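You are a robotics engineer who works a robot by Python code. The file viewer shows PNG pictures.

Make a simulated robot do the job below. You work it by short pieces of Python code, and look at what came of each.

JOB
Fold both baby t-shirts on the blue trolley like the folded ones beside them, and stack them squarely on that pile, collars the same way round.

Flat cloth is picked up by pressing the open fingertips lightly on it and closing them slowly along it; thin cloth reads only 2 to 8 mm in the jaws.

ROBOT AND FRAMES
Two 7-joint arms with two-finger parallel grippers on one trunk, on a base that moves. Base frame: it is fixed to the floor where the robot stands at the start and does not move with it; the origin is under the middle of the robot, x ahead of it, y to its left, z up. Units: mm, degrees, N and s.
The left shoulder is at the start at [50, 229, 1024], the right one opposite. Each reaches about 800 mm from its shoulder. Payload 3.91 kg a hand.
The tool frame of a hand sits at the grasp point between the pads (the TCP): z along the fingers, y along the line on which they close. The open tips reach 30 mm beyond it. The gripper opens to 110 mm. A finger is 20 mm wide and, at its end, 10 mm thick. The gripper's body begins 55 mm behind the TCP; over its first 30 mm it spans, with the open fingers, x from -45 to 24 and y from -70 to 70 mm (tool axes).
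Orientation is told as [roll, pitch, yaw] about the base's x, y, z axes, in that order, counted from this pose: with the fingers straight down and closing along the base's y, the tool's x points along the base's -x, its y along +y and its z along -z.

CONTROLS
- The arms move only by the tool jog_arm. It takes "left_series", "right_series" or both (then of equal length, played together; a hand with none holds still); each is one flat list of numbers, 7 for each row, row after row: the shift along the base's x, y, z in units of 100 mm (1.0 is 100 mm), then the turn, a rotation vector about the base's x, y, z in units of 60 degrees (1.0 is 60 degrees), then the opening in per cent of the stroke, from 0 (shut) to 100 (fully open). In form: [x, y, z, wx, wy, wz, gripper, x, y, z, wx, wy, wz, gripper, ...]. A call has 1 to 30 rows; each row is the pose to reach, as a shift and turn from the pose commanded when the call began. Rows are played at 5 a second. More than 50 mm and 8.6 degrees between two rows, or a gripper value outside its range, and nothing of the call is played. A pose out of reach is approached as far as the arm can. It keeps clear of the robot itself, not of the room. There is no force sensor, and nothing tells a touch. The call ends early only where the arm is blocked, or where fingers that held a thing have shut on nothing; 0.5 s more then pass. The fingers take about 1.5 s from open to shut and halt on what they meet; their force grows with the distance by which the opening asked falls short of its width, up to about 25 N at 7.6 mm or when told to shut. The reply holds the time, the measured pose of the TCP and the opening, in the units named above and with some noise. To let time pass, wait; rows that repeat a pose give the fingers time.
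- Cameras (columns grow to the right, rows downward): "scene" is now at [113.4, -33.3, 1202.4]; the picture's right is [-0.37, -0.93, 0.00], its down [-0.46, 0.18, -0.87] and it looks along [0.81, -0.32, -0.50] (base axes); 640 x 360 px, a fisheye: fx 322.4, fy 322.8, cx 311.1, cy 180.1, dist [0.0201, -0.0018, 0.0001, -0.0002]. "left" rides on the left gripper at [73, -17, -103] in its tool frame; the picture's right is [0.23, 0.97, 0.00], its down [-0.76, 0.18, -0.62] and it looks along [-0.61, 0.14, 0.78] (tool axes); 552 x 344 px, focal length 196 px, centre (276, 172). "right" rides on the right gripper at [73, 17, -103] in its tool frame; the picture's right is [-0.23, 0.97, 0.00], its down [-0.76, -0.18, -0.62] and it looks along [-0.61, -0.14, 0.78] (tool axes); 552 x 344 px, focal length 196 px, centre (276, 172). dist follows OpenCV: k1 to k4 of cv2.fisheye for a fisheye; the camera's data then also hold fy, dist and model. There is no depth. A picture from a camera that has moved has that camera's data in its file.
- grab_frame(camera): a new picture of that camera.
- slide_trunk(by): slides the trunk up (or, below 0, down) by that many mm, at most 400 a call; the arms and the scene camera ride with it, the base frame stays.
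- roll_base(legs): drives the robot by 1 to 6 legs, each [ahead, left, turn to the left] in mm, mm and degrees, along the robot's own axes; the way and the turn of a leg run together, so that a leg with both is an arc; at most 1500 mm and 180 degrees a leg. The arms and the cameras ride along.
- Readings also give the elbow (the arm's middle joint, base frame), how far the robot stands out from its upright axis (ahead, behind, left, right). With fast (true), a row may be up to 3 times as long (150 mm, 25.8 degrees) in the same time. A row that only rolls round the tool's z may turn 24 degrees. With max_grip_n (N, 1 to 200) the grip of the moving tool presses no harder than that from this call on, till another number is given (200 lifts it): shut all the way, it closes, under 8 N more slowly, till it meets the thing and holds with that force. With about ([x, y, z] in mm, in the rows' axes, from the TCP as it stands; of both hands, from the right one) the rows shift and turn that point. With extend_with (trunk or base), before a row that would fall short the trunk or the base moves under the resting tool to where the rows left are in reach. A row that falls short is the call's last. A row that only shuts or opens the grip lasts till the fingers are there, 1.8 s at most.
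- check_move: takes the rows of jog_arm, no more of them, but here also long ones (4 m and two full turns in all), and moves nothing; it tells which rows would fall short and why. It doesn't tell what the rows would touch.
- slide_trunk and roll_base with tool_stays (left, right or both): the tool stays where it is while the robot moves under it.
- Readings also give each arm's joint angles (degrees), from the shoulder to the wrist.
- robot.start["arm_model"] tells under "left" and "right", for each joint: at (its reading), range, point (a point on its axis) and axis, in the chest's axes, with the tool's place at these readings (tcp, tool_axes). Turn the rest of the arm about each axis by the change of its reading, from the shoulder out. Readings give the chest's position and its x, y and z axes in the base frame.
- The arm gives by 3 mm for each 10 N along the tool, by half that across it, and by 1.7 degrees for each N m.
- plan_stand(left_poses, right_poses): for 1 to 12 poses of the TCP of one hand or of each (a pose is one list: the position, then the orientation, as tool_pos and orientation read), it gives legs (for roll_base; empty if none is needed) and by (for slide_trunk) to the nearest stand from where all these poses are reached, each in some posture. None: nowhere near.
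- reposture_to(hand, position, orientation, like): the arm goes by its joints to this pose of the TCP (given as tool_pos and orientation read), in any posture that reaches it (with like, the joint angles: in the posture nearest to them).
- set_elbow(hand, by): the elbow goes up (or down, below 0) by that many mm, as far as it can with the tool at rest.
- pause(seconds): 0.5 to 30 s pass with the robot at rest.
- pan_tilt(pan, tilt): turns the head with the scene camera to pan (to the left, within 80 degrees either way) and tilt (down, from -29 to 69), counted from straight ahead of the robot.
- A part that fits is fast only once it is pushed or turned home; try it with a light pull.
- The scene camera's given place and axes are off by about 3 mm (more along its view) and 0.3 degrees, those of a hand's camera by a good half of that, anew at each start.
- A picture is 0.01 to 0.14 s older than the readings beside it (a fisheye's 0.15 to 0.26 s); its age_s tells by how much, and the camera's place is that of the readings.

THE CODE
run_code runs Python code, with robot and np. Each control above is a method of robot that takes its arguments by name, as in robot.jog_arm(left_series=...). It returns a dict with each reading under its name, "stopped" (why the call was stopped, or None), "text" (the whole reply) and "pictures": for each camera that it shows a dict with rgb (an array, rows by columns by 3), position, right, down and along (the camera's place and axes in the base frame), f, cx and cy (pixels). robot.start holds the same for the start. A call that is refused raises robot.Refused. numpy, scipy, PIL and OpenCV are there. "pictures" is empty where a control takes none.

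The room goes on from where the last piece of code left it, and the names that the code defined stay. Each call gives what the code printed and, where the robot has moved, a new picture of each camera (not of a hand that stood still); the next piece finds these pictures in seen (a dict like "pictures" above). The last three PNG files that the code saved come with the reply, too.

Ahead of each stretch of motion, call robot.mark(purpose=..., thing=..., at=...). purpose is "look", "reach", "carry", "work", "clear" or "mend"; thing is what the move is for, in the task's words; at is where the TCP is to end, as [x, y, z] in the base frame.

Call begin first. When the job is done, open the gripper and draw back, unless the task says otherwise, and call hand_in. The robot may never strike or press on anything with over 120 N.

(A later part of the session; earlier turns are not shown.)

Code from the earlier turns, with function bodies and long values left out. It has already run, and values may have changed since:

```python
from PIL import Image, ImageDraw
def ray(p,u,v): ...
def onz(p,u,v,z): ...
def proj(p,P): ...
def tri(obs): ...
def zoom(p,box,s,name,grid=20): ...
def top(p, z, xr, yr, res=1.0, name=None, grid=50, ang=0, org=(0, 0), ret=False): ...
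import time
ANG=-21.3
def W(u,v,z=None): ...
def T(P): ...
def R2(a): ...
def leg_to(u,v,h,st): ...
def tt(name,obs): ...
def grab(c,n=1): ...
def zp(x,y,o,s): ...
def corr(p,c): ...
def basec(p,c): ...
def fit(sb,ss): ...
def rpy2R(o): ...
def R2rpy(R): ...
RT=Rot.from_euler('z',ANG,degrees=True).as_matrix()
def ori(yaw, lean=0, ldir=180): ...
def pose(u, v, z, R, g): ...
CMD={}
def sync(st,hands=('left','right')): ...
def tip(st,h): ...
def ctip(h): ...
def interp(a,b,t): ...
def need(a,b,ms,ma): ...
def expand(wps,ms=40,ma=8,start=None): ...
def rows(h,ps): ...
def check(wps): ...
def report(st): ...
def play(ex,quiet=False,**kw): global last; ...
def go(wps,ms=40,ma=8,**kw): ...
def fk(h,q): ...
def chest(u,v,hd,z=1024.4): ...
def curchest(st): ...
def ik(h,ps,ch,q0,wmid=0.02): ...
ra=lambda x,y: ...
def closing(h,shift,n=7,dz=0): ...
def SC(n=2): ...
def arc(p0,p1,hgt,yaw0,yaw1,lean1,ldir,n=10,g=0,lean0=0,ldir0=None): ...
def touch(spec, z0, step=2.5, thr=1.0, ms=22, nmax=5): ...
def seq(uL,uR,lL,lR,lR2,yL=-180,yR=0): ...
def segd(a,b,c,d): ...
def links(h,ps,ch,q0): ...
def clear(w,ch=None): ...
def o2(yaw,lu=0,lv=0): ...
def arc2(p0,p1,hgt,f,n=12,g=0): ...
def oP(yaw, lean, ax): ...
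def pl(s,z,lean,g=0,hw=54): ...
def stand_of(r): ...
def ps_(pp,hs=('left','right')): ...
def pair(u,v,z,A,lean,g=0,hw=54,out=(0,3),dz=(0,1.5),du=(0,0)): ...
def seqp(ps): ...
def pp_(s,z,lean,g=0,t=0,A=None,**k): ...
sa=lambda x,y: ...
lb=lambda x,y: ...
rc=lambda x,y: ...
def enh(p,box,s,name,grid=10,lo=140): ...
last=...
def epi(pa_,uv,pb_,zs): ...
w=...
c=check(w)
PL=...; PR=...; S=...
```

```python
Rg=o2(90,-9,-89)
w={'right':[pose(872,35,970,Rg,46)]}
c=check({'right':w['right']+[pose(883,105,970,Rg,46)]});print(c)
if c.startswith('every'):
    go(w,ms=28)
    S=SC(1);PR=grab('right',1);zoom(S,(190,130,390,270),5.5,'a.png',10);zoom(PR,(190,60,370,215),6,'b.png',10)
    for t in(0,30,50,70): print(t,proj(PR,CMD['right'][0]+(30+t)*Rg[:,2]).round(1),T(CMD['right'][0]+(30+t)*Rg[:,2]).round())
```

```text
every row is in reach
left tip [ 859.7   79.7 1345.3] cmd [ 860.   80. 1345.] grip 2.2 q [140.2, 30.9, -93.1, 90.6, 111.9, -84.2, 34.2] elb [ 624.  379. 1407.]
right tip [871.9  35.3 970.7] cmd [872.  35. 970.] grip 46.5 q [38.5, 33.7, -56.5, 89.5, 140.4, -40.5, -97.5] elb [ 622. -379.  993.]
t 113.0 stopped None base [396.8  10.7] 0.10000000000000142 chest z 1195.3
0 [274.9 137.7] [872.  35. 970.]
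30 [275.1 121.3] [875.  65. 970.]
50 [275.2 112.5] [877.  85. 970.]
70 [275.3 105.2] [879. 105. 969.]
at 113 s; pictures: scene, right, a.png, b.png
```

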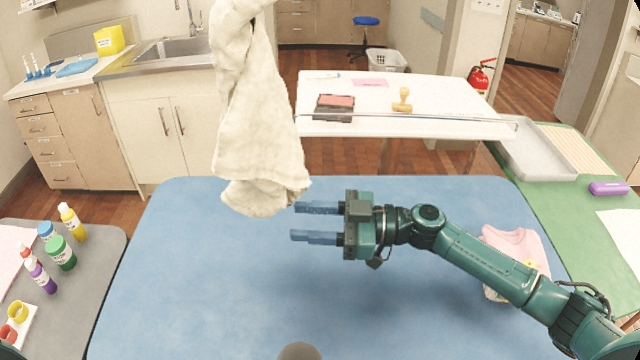

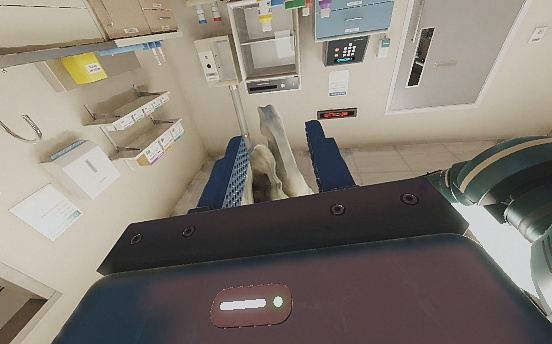

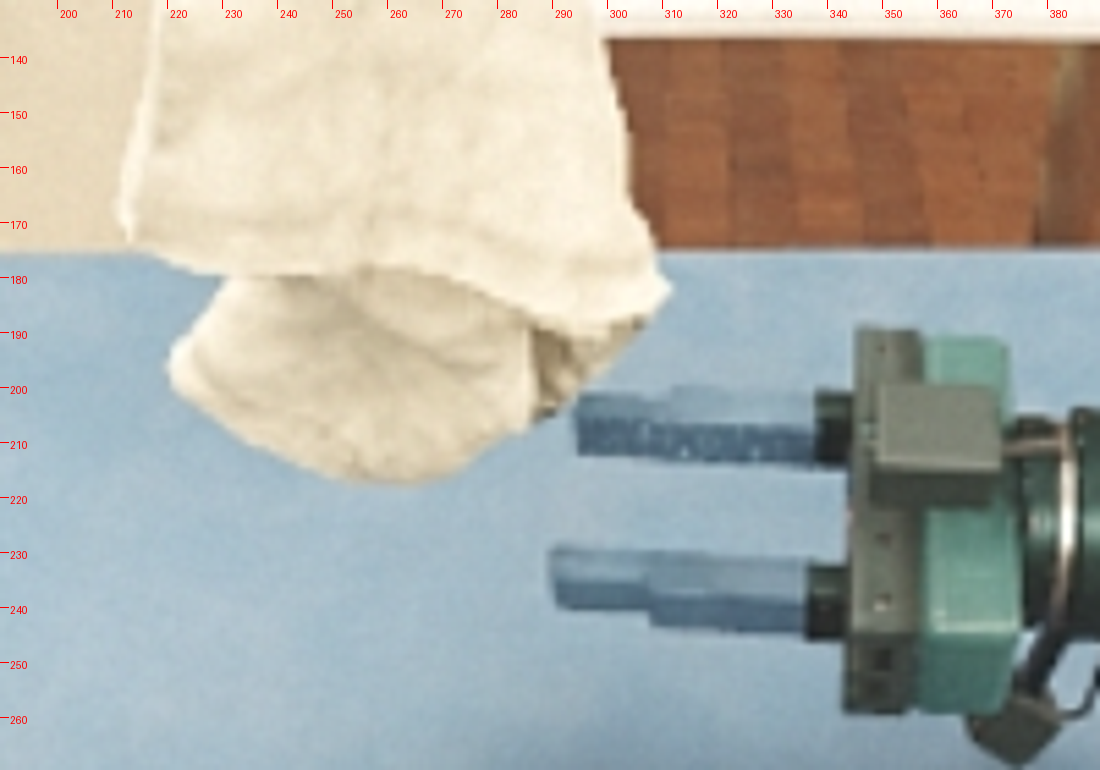

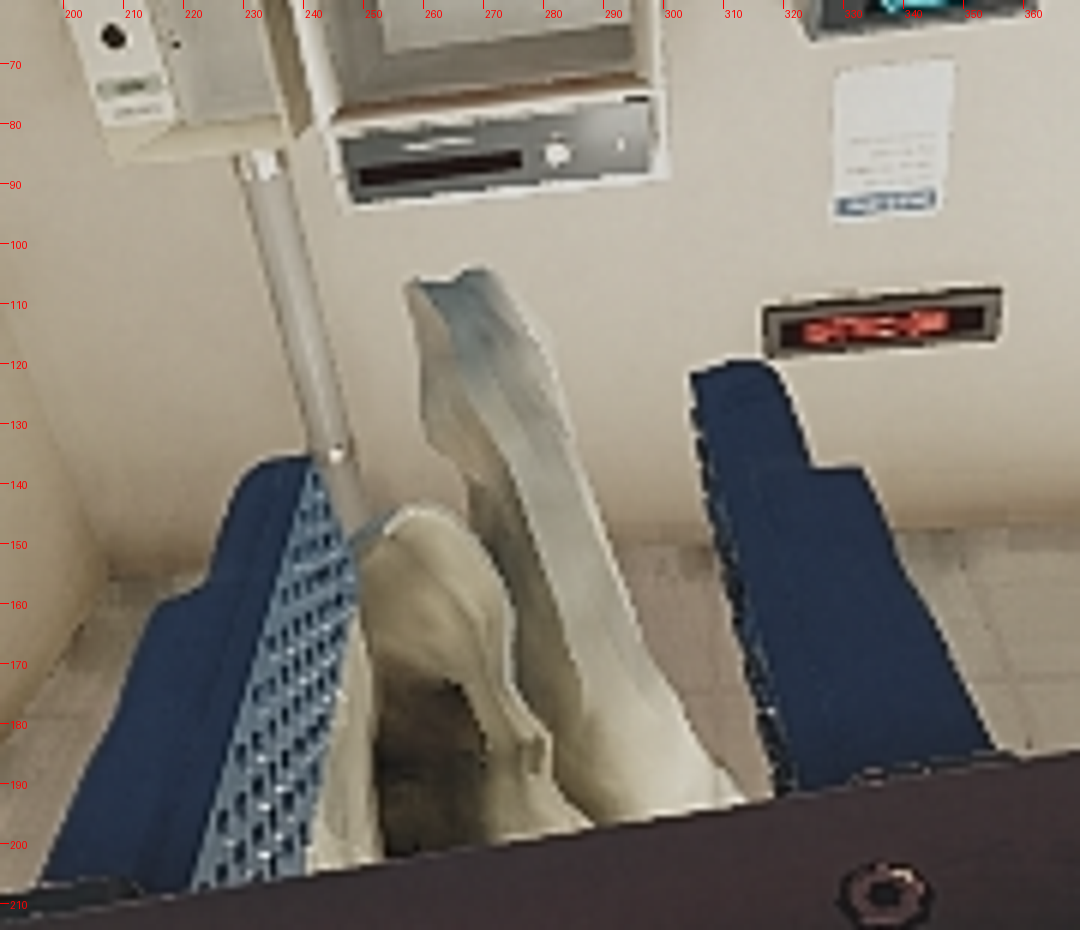

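```python
go({'right':[pose(882,112,970,Rg,46),pose(883,112,970,Rg,0)]},ms=20)
S=SC(1);PR=grab('right',1);zoom(S,(190,130,390,270),5.5,'a.png',10);zoom(PR,(190,60,370,215),6,'b.png',10)
```

```text
left tip [ 859.8   79.8 1345.3] cmd [ 860.   80. 1345.] grip 2.2 q [140.2, 30.8, -93.1, 90.5, 111.9, -84.2, 34.2] elb [ 624.  379. 1407.]
right tip [883.4 112.1 971.2] cmd [883. 112. 970.] grip 2.8 q [43.7, 23.0, -62.4, 83.0, 138.2, -34.4, -96.3] elb [ 656. -326.  990.]
t 115.3 stopped None base [396.8  10.7] 0.10000000000000142 chest z 1194.9
at 117 s; pictures: scene, right, a.png, b.png
```

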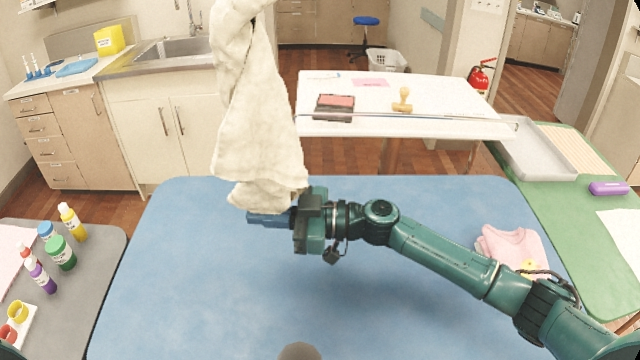

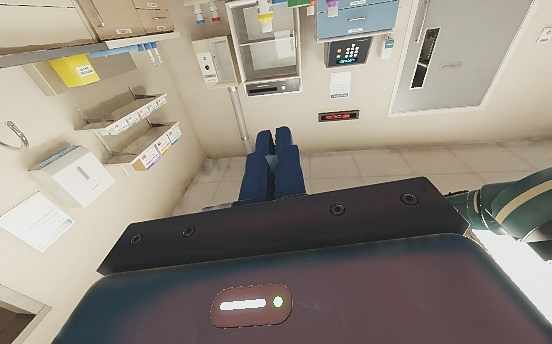

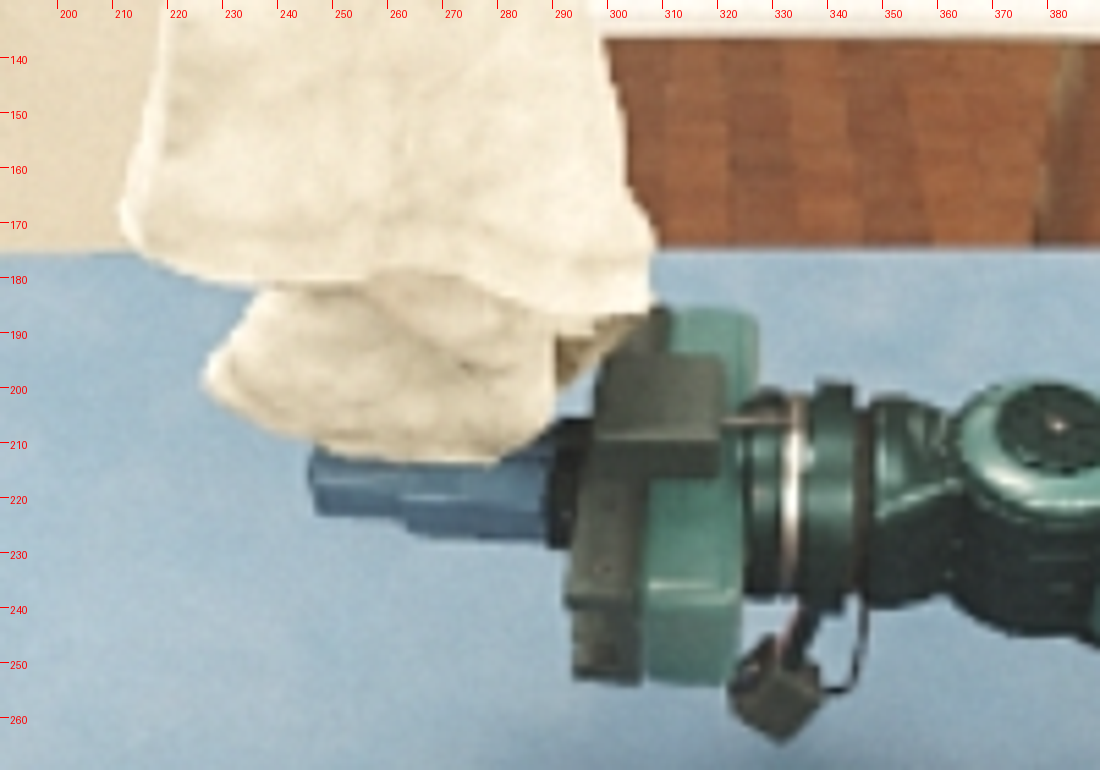

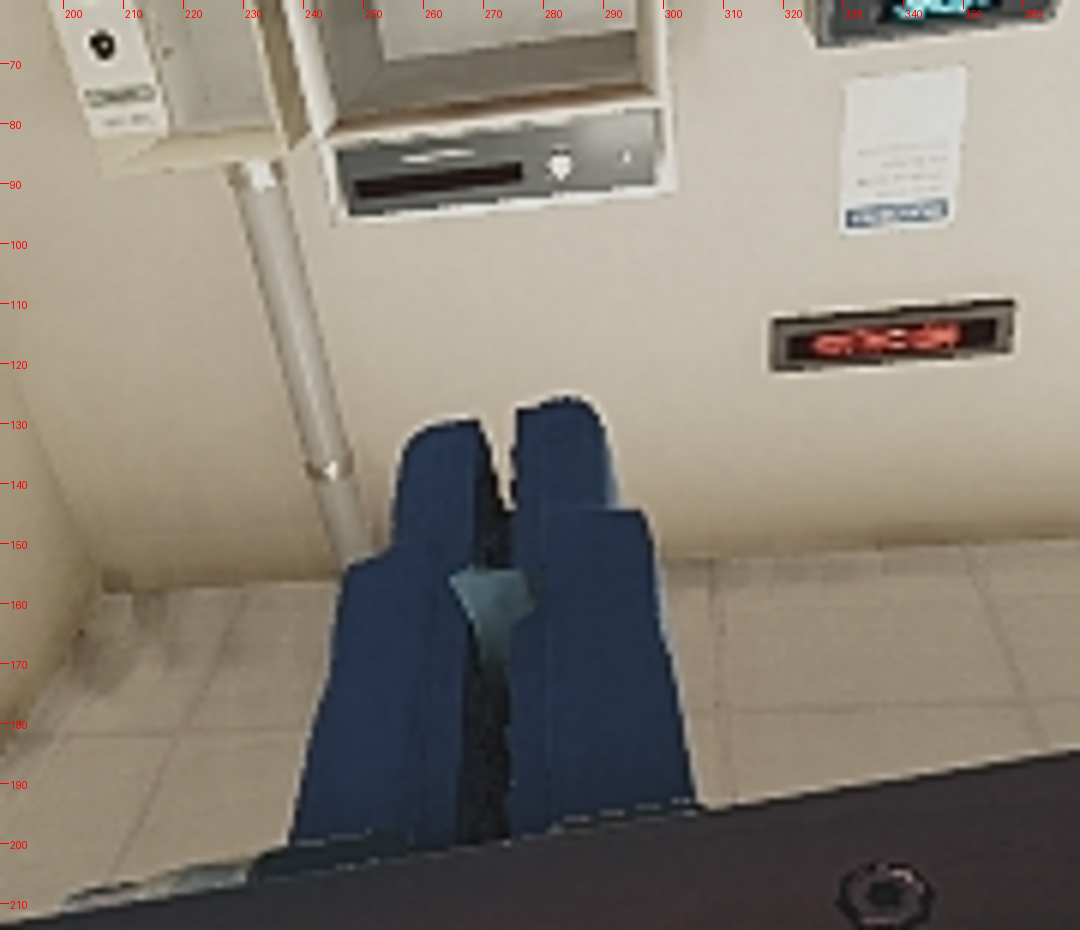

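```python
def tcp(u,v,z,R,g=0): return (W(u,v,z),R,g)
w={'left':[pose(865,90,1340,o2(40,-30,14),0),pose(885,130,1320,o2(80,-28,18),0),pose(890,175,1270,o2(80,-26,25),0)],
   'right':[tcp(875,80,972,Rg),tcp(830,30,985,o2(90,-12,-82)),tcp(800,-50,1030,o2(90,-14,-68))]}
for a,b in zip(w['left'],w['right']): print(np.linalg.norm(a[0]+30*a[1][:,2]-b[0]).round())
c=check(w);print(c)
if c.startswith('every'):
    robot.mark(purpose="work",thing="spread the white t-shirt by its two cuffs",at=[float(x) for x in w['right'][-1][0]])
    go(w,ms=28,ma=7.5)
    S=SC(1);zoom(S,(100,0,460,280),3.5,'a.png',10)
```

```text
368.0
354.0
341.0
every row is in reach
left tip [ 889.5  174.9 1270.5] cmd [ 890.  175. 1270.] grip 2.2 q [140.1, 49.7, -109.4, 97.2, 122.2, -70.0, 126.9] elb [ 589.  461. 1355.]
right tip [ 805.5  -22.6 1021.1] cmd [ 805.7  -22.5 1019.5] grip 2.8 q [70.3, 60.1, -86.7, 122.0, 119.7, -20.7, -60.6] elb [ 610. -480. 1138.]
t 121.5 stopped None base [396.8  10.7] 0.10000000000000142 chest z 1194.8
at 122 s; pictures: scene, right, left, a.png
```

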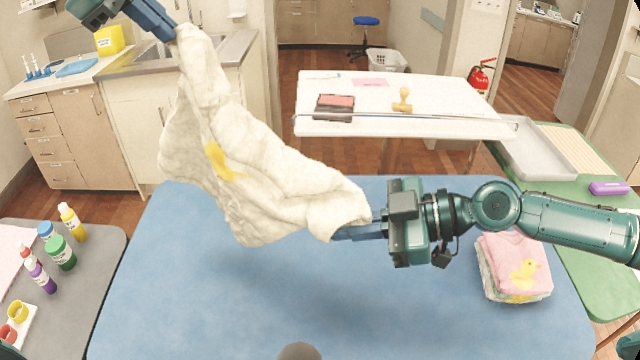

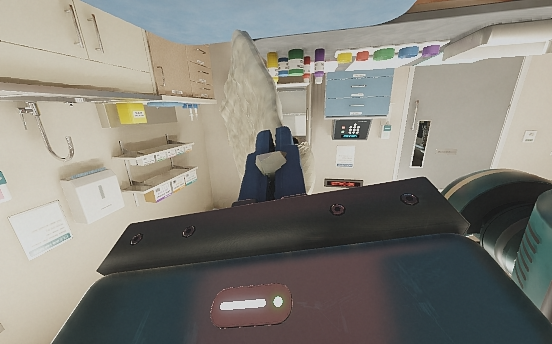

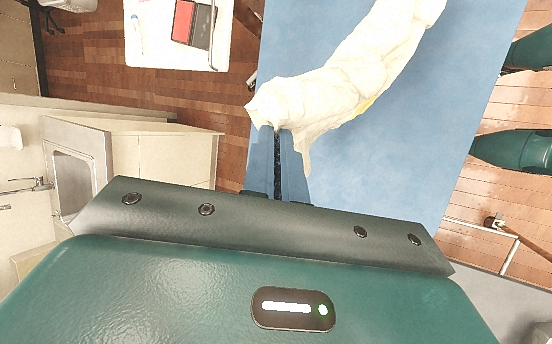

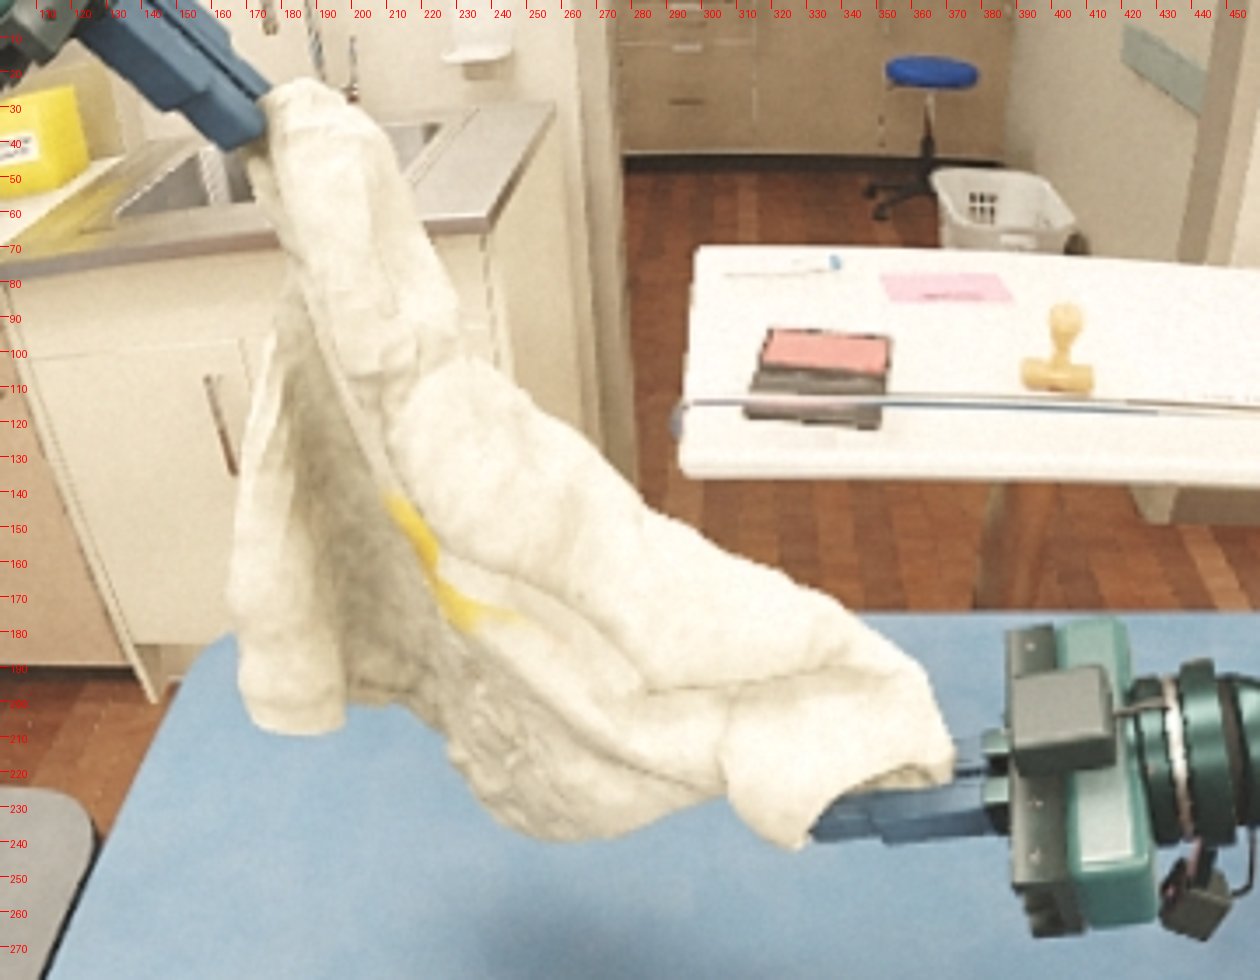

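```python
w={'left':[pose(880,205,1220,o2(85,-20,35),0),pose(860,225,1185,o2(88,-15,42),0)],
   'right':[tcp(825,-125,1110,o2(90,-14,-38)),tcp(860,-150,1195,o2(90,-14,-8))]}
for a,b in zip(w['left'],w['right']): print(np.linalg.norm(a[0]+30*a[1][:,2]-b[0]).round())
c=check(w);print(c)
if c.startswith('every'):
    go(w,ms=28,ma=7.5)
    S=SC(1);zoom(S,(110,20,480,300),3.6,'a.png',10)
```

```text
352.0
375.0
every row is in reach
left tip [ 859.1  223.8 1186. ] cmd [ 860.  225. 1185.] grip 2.2 q [128.0, 68.1, -109.6, 102.8, 133.9, -66.5, 119.5] elb [ 555.  517. 1272.]
right tip [ 867.8 -146.1 1167.2] cmd [ 867.2 -145.9 1166.2] grip 2.8 q [119.0, 43.8, -93.2, 102.6, 105.9, -88.0, -29.9] elb [ 656. -421. 1310.]
t 127.5 stopped None base [396.8  10.7] 0.10000000000000142 chest z 1195.4
at 128 s; pictures: scene, right, left, a.png
```

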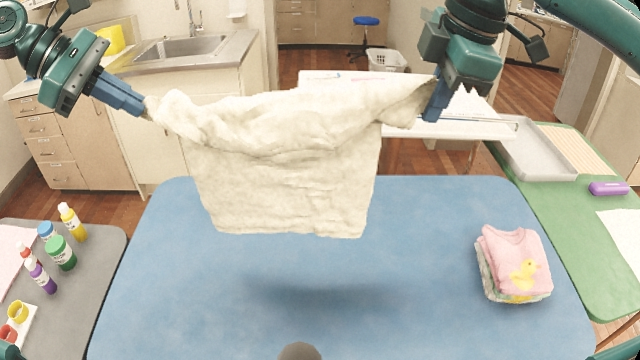

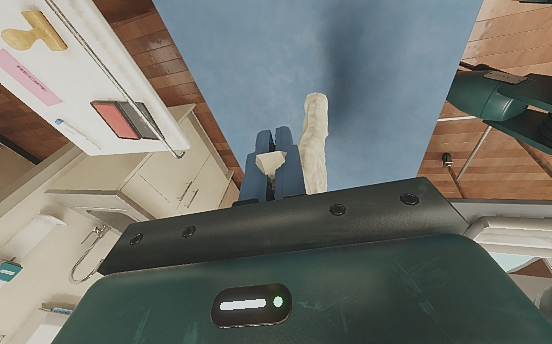

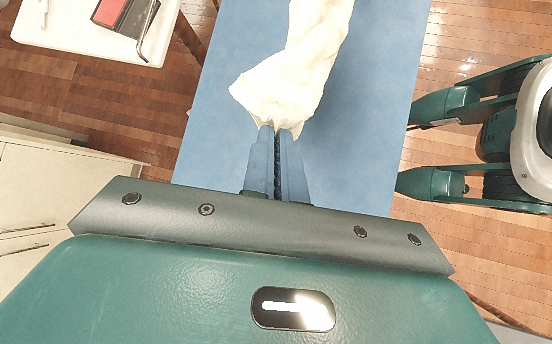

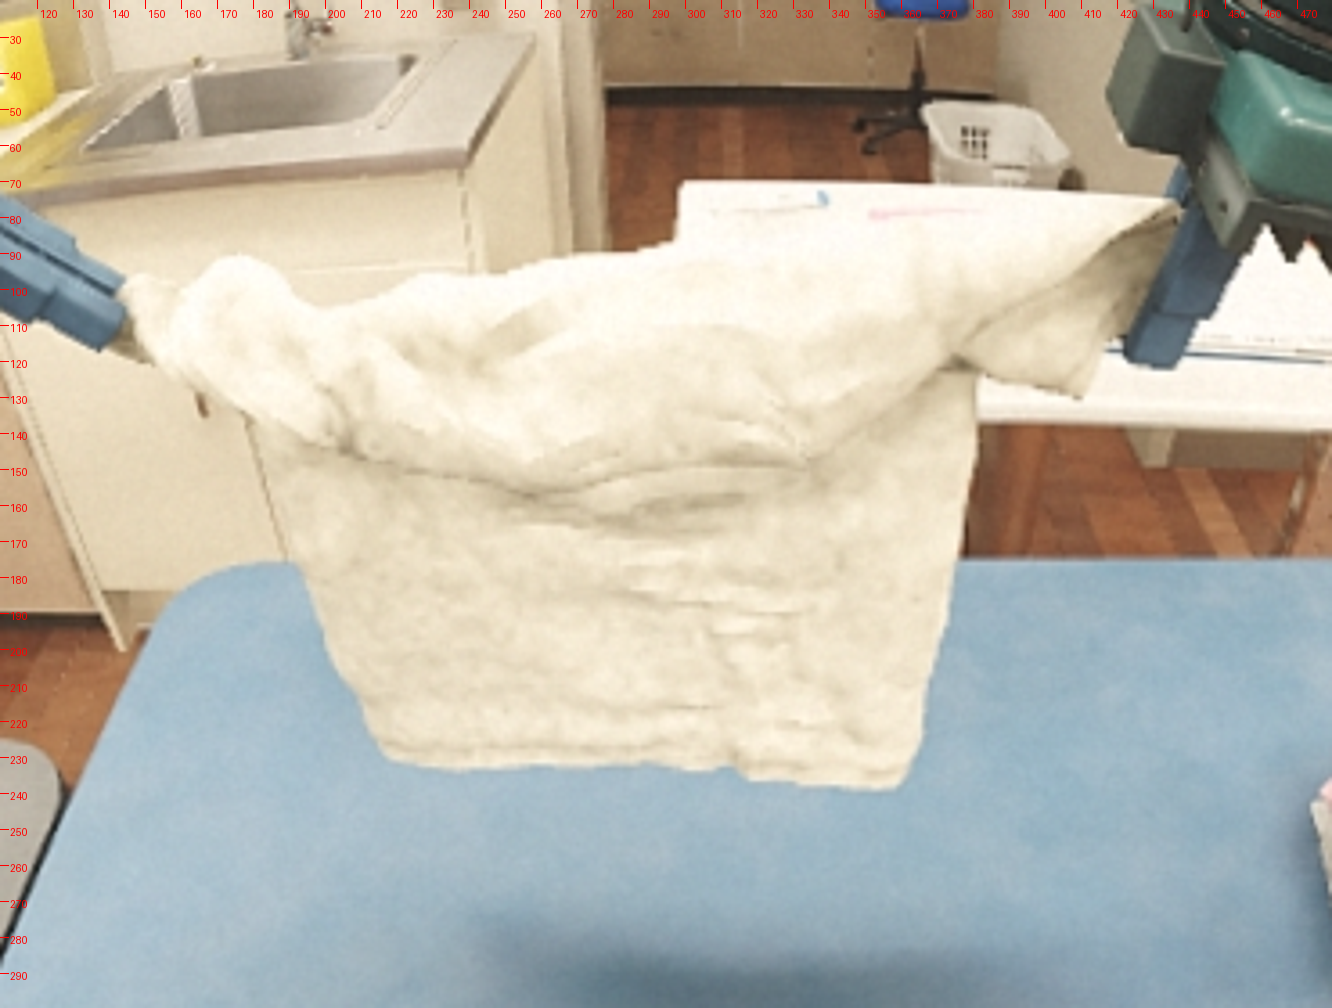

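```python
def onu(p,a,b,u):
    o,d=ray(p,a,b);o=T(o);d=T(d);return (o+d*(u-o[0])/d[0]).round()
print('hem',onu(S,217,230,860),onu(S,360,238,860),'flap',onu(S,258,156,835),onu(S,333,147,835))
def hands(u,z,t,half=190,vc=30):
    # t: 0 hanging .. 1 lying flat
    return {'left':pose(u,vc+half,z,o2(88-105*t,-18+10*t,42-8*t),0),'right':tcp(u,vc-half,z+8,o2(90,-18-22*t,-8))}
w=seqp([hands(1000,1130,0),hands(1060,1085,0),hands(1045,1045,.1),hands(970,990,.3),hands(885,940,.55),hands(815,918,.75)])
c=check(w);print(c)
if c.startswith('every'):
    robot.mark(purpose="work",thing="lay the white t-shirt face down on the trolley",at=[float(x) for x in w['left'][-1][0]])
    go(w,ms=[30,22,20,24,24,20],ma=7)
    S=SC(1);zoom(S,(110,140,480,360),3.8,'a.png',10)
```

```text
hem [860. 167. 947.] [860. -80. 926.] flap [ 835.   72. 1120.] [ 835.  -23. 1133.]
every row is in reach
left tip [814.3 219.6 918.2] cmd [815. 220. 918.] grip 2.2 q [88.5, 72.9, -107.8, 114.5, 108.6, -43.0, 36.9] elb [ 555.  528. 1185.]
right tip [ 831.3 -156.   903.3] cmd [ 831.9 -156.1  901.6] grip 2.8 q [87.8, 54.4, -113.4, 131.8, 34.7, -62.7, 5.2] elb [ 643. -462. 1179.]
t 134.1 stopped None base [396.8  10.7] 0.10000000000000142 chest z 1194.5
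at 135 s; pictures: scene, right, left, a.png
```

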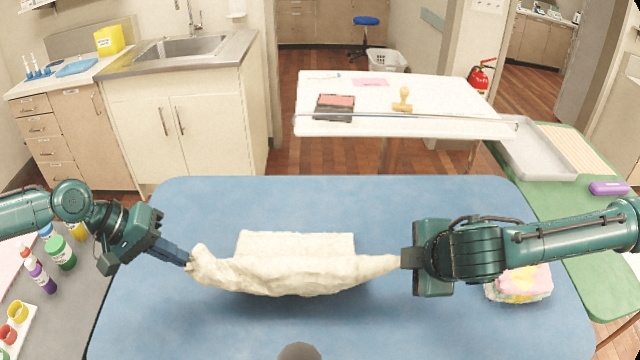

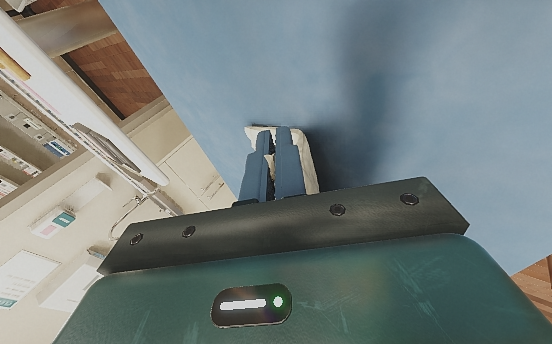

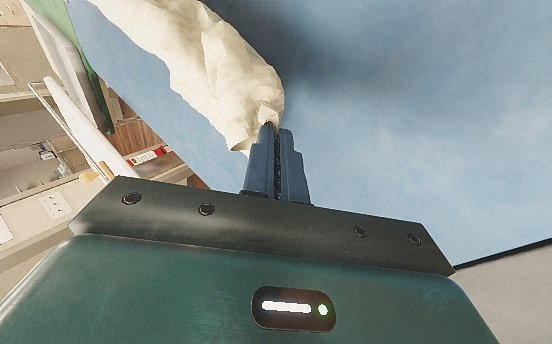

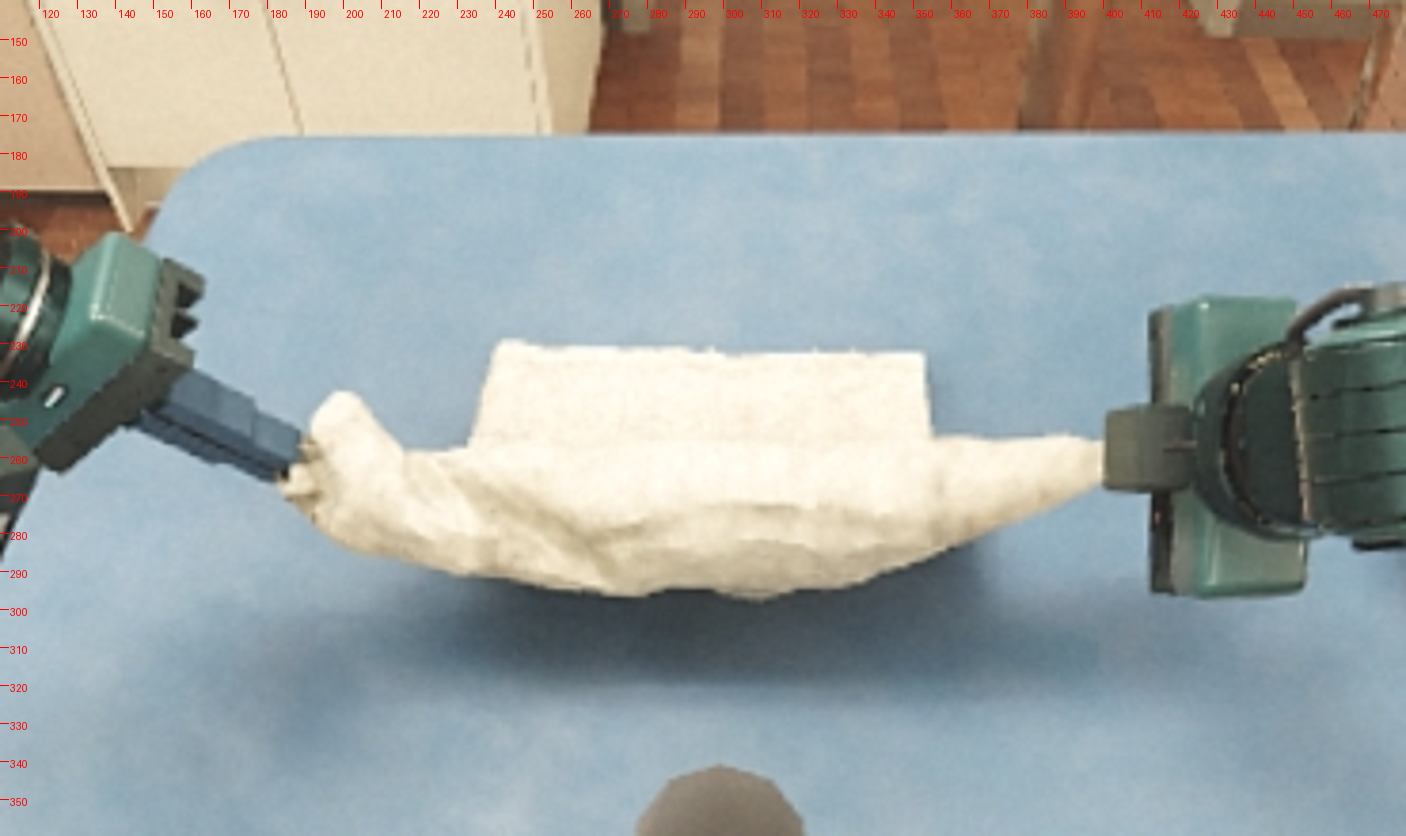

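```python
print('hem',T(onz(S,241,230,808)).round(),T(onz(S,352,232.5,808)).round())
w=seqp([hands(812,880,.75),hands(835,866,.7),hands(885,856,.65),hands(930,848,.65)])
c=check(w);print(c)
if c.startswith('every'):
    robot.mark(purpose="work",thing="roll out the collar of the white t-shirt",at=[float(x) for x in w['left'][-1][0]])
    go(w,ms=15,ma=7)
    S=SC(1);zoom(S,(150,180,450,340),4.8,'a.png',10);enh(S,(150,180,450,340),4.8,'b.png',10,lo=150)
```

```text
hem [980. 165. 808.] [973. -86. 808.]
every row is in reach
left tip [930.2 219.8 849.1] cmd [930. 220. 848.] grip 2.2 q [76.7, 52.7, -102.6, 81.2, 123.9, -42.1, 26.1] elb [ 643.  471. 1145.]
right tip [ 945.9 -155.6  832.7] cmd [ 946.  -156.   830.9] grip 2.8 q [82.5, 41.4, -113.8, 100.1, 42.5, -45.3, -5.4] elb [ 689. -412. 1156.]
t 138.3 stopped None base [396.8  10.7] 0.10000000000000142 chest z 1195.6
at 139 s; pictures: scene, right, left, a.png, b.png
```

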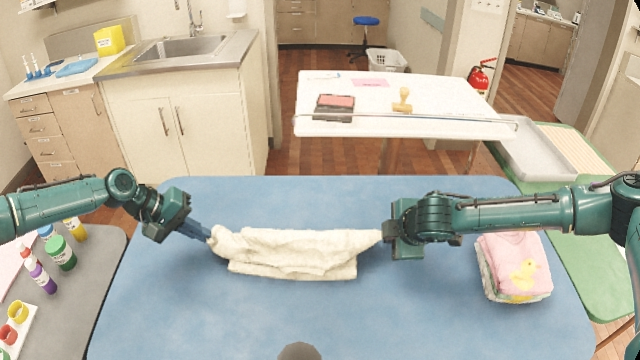

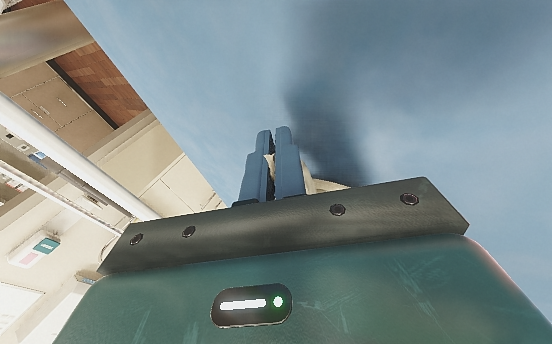

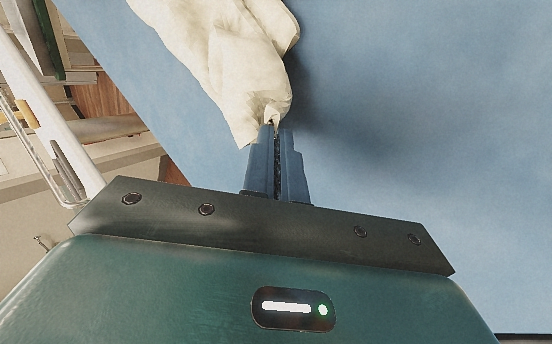

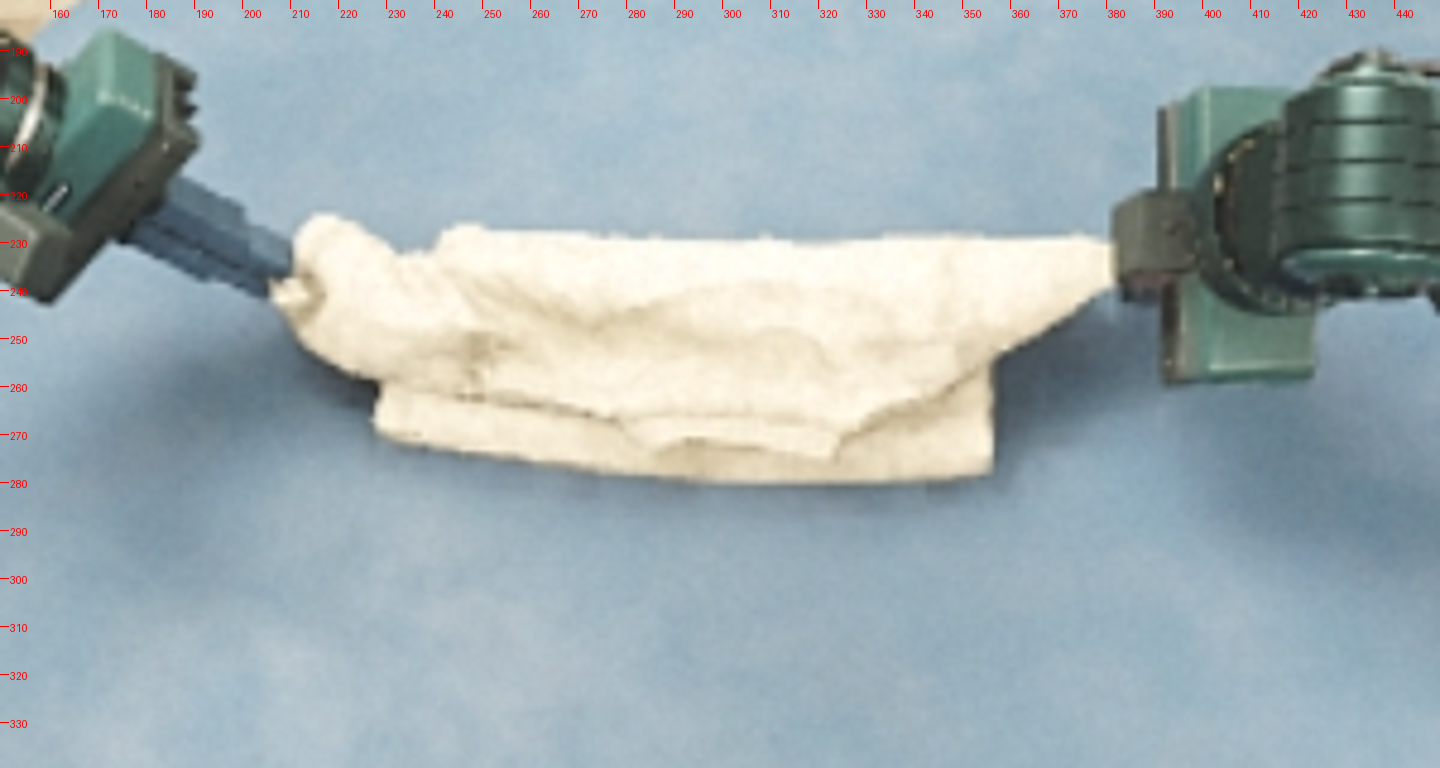

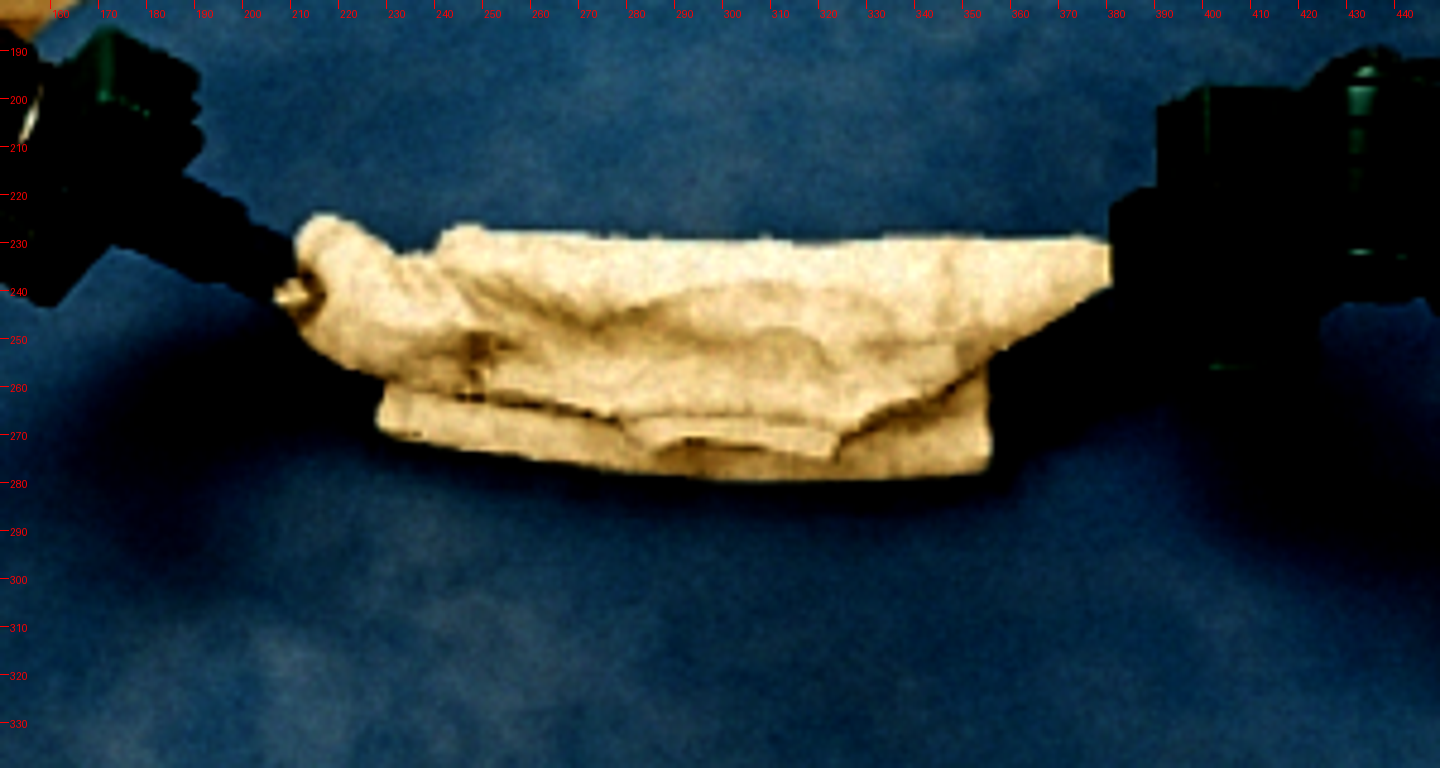

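```python
w=seqp([hands(900,842,.6,half=194),hands(825,838,.6,half=196)])
c=check(w);print(c)
if c.startswith('every'):
    robot.mark(purpose="work",thing="draw the white t-shirt out flat",at=[float(x) for x in w['left'][-1][0]])
    go(w,ms=15,ma=7)
    S=SC(1);zoom(S,(150,200,450,360),4.8,'a.png',10);enh(S,(150,200,450,360),4.8,'b.png',10,lo=150)
```

```text
every row is in reach
left tip [824.3 225.3 839.1] cmd [825. 226. 838.] grip 2.2 q [78.7, 67.8, -111.5, 105.6, 113.4, -31.0, 39.8] elb [ 576.  517. 1161.]
right tip [ 840.  -161.9  822. ] cmd [ 840.5 -162.   820.6] grip 2.8 q [78.1, 50.6, -115.8, 120.7, 27.7, -55.1, 6.5] elb [ 652. -449. 1142.]
t 140.9 stopped None base [396.8  10.7] 0.10000000000000142 chest z 1194.0
at 141 s; pictures: scene, right, left, a.png, b.png
```

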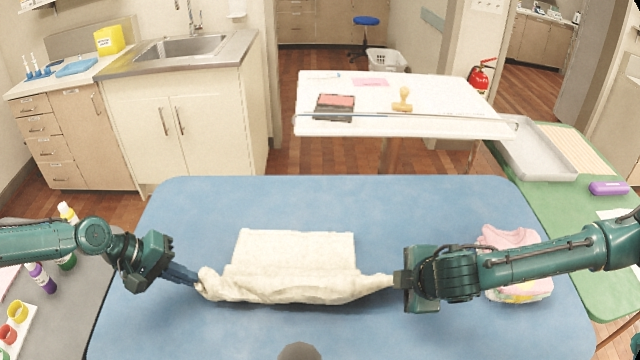

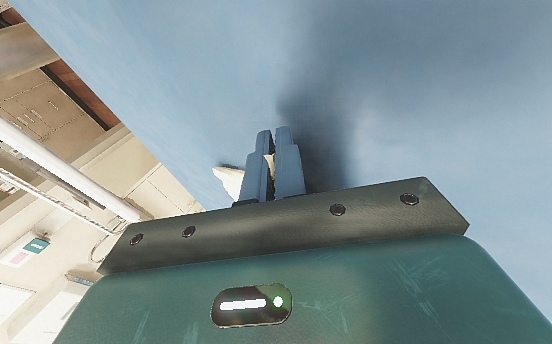

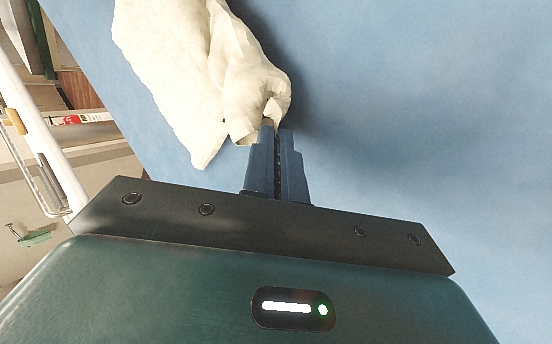

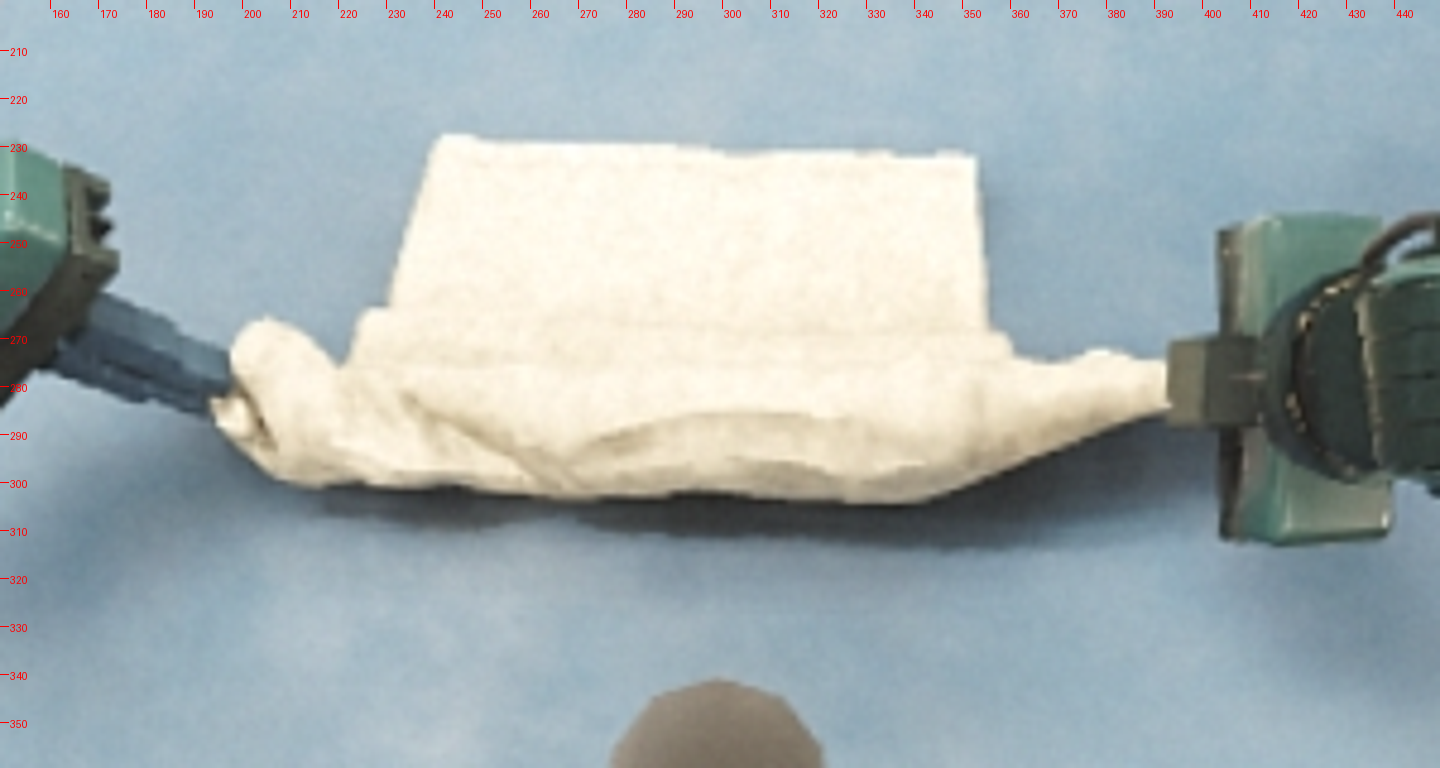

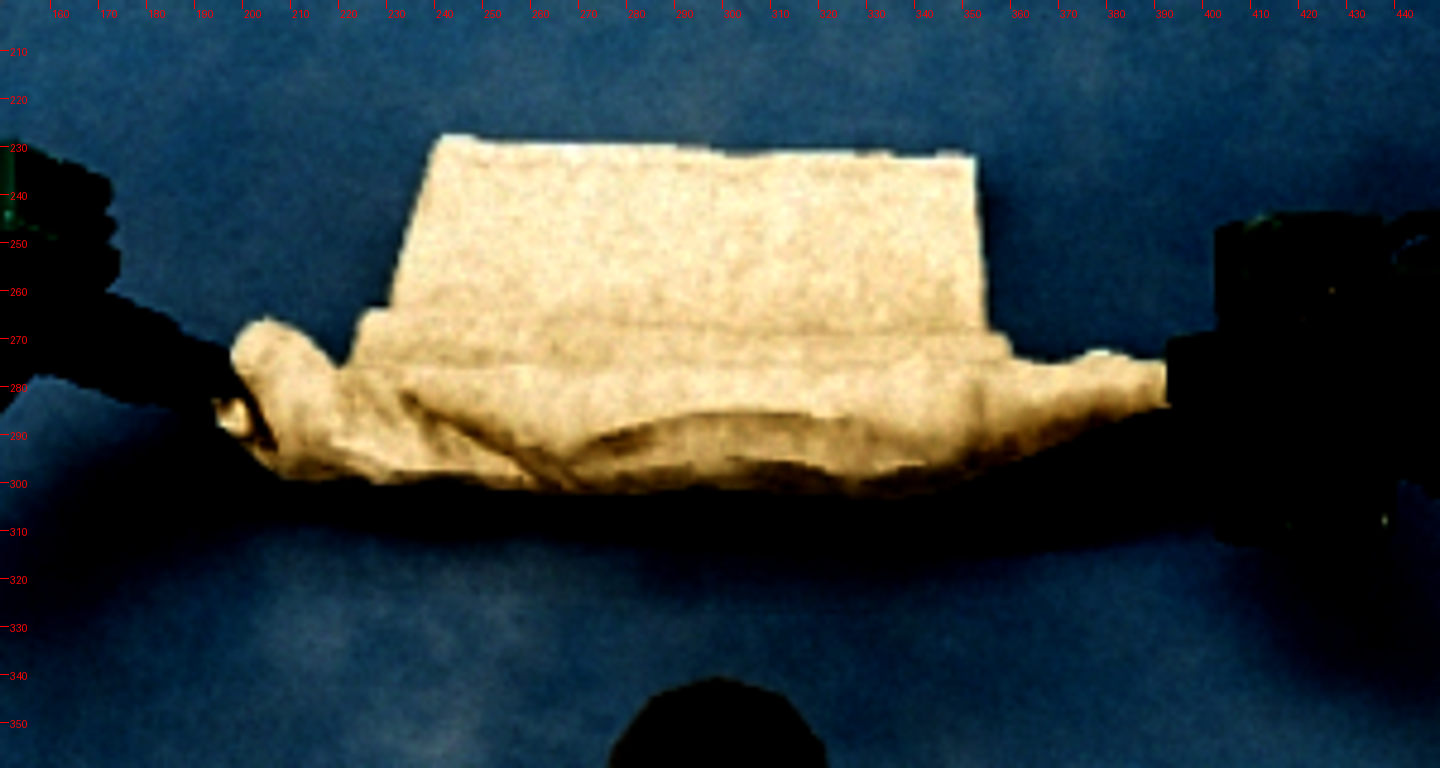

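```python
hL=T(onz(S,241,227.5,809));hR=T(onz(S,352.5,231.5,809));print(hL,hR)
cl,cr=CMD['left'],CMD['right']
def off(c,d,g,R=None): return (c[0]+RT@np.array(d,float),c[1] if R is None else R,g)
w={'left':[off(cl,[0,0,0],28),off(cl,[0,0,0],28),off(cl,[0,30,40],28),pose(900,215,905,o2(-30,-5,15),34),pose(hL[0]-12,hL[1]-17,845,o2(-90),34)],
   'right':[off(cr,[0,0,3],22),off(cr,[0,0,3],22),off(cr,[-5,-35,35],28),pose(900,-150,905,o2(90,-12,-3),34),pose(hR[0]-8,hR[1]+20,845,o2(90),34)]}
c=check(w);print(c)
if c.startswith('every'):
    robot.mark(purpose="reach",thing="hem corners of the white t-shirt",at=[float(x) for x in w['left'][-1][0]])
    go(w,ms=[10,10,20,35,30],ma=7.5)
    PL=grab('left',2);PR=grab('right',2);S=SC()
    ims=[np.array(top(p,808,(880,1040),(-130,210),0.4,None,20,ANG)) for p in (S,PL,PR)]
    Image.fromarray(np.vstack(ims)).save('a.png')
```

```text
[986.61492752 165.59225385 809.        ] [974.55063705 -87.45451739 809.        ]
every row is in reach
left tip [974.5 148.  845.5] cmd [974.6 148.6 845. ] grip 34.2 q [85.4, 18.0, -109.0, 58.7, 97.0, -70.5, -49.6] elb [ 745.  315. 1164.]
right tip [966.  -66.9 845.6] cmd [966.6 -67.5 845. ] grip 34.2 q [84.4, 10.6, -107.3, 56.8, 95.2, -71.6, -43.6] elb [ 753. -259. 1158.]
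t 146.2 stopped None base [396.8  10.7] 0.10000000000000142 chest z 1194.1
at 146 s; pictures: scene, right, left, a.png
```

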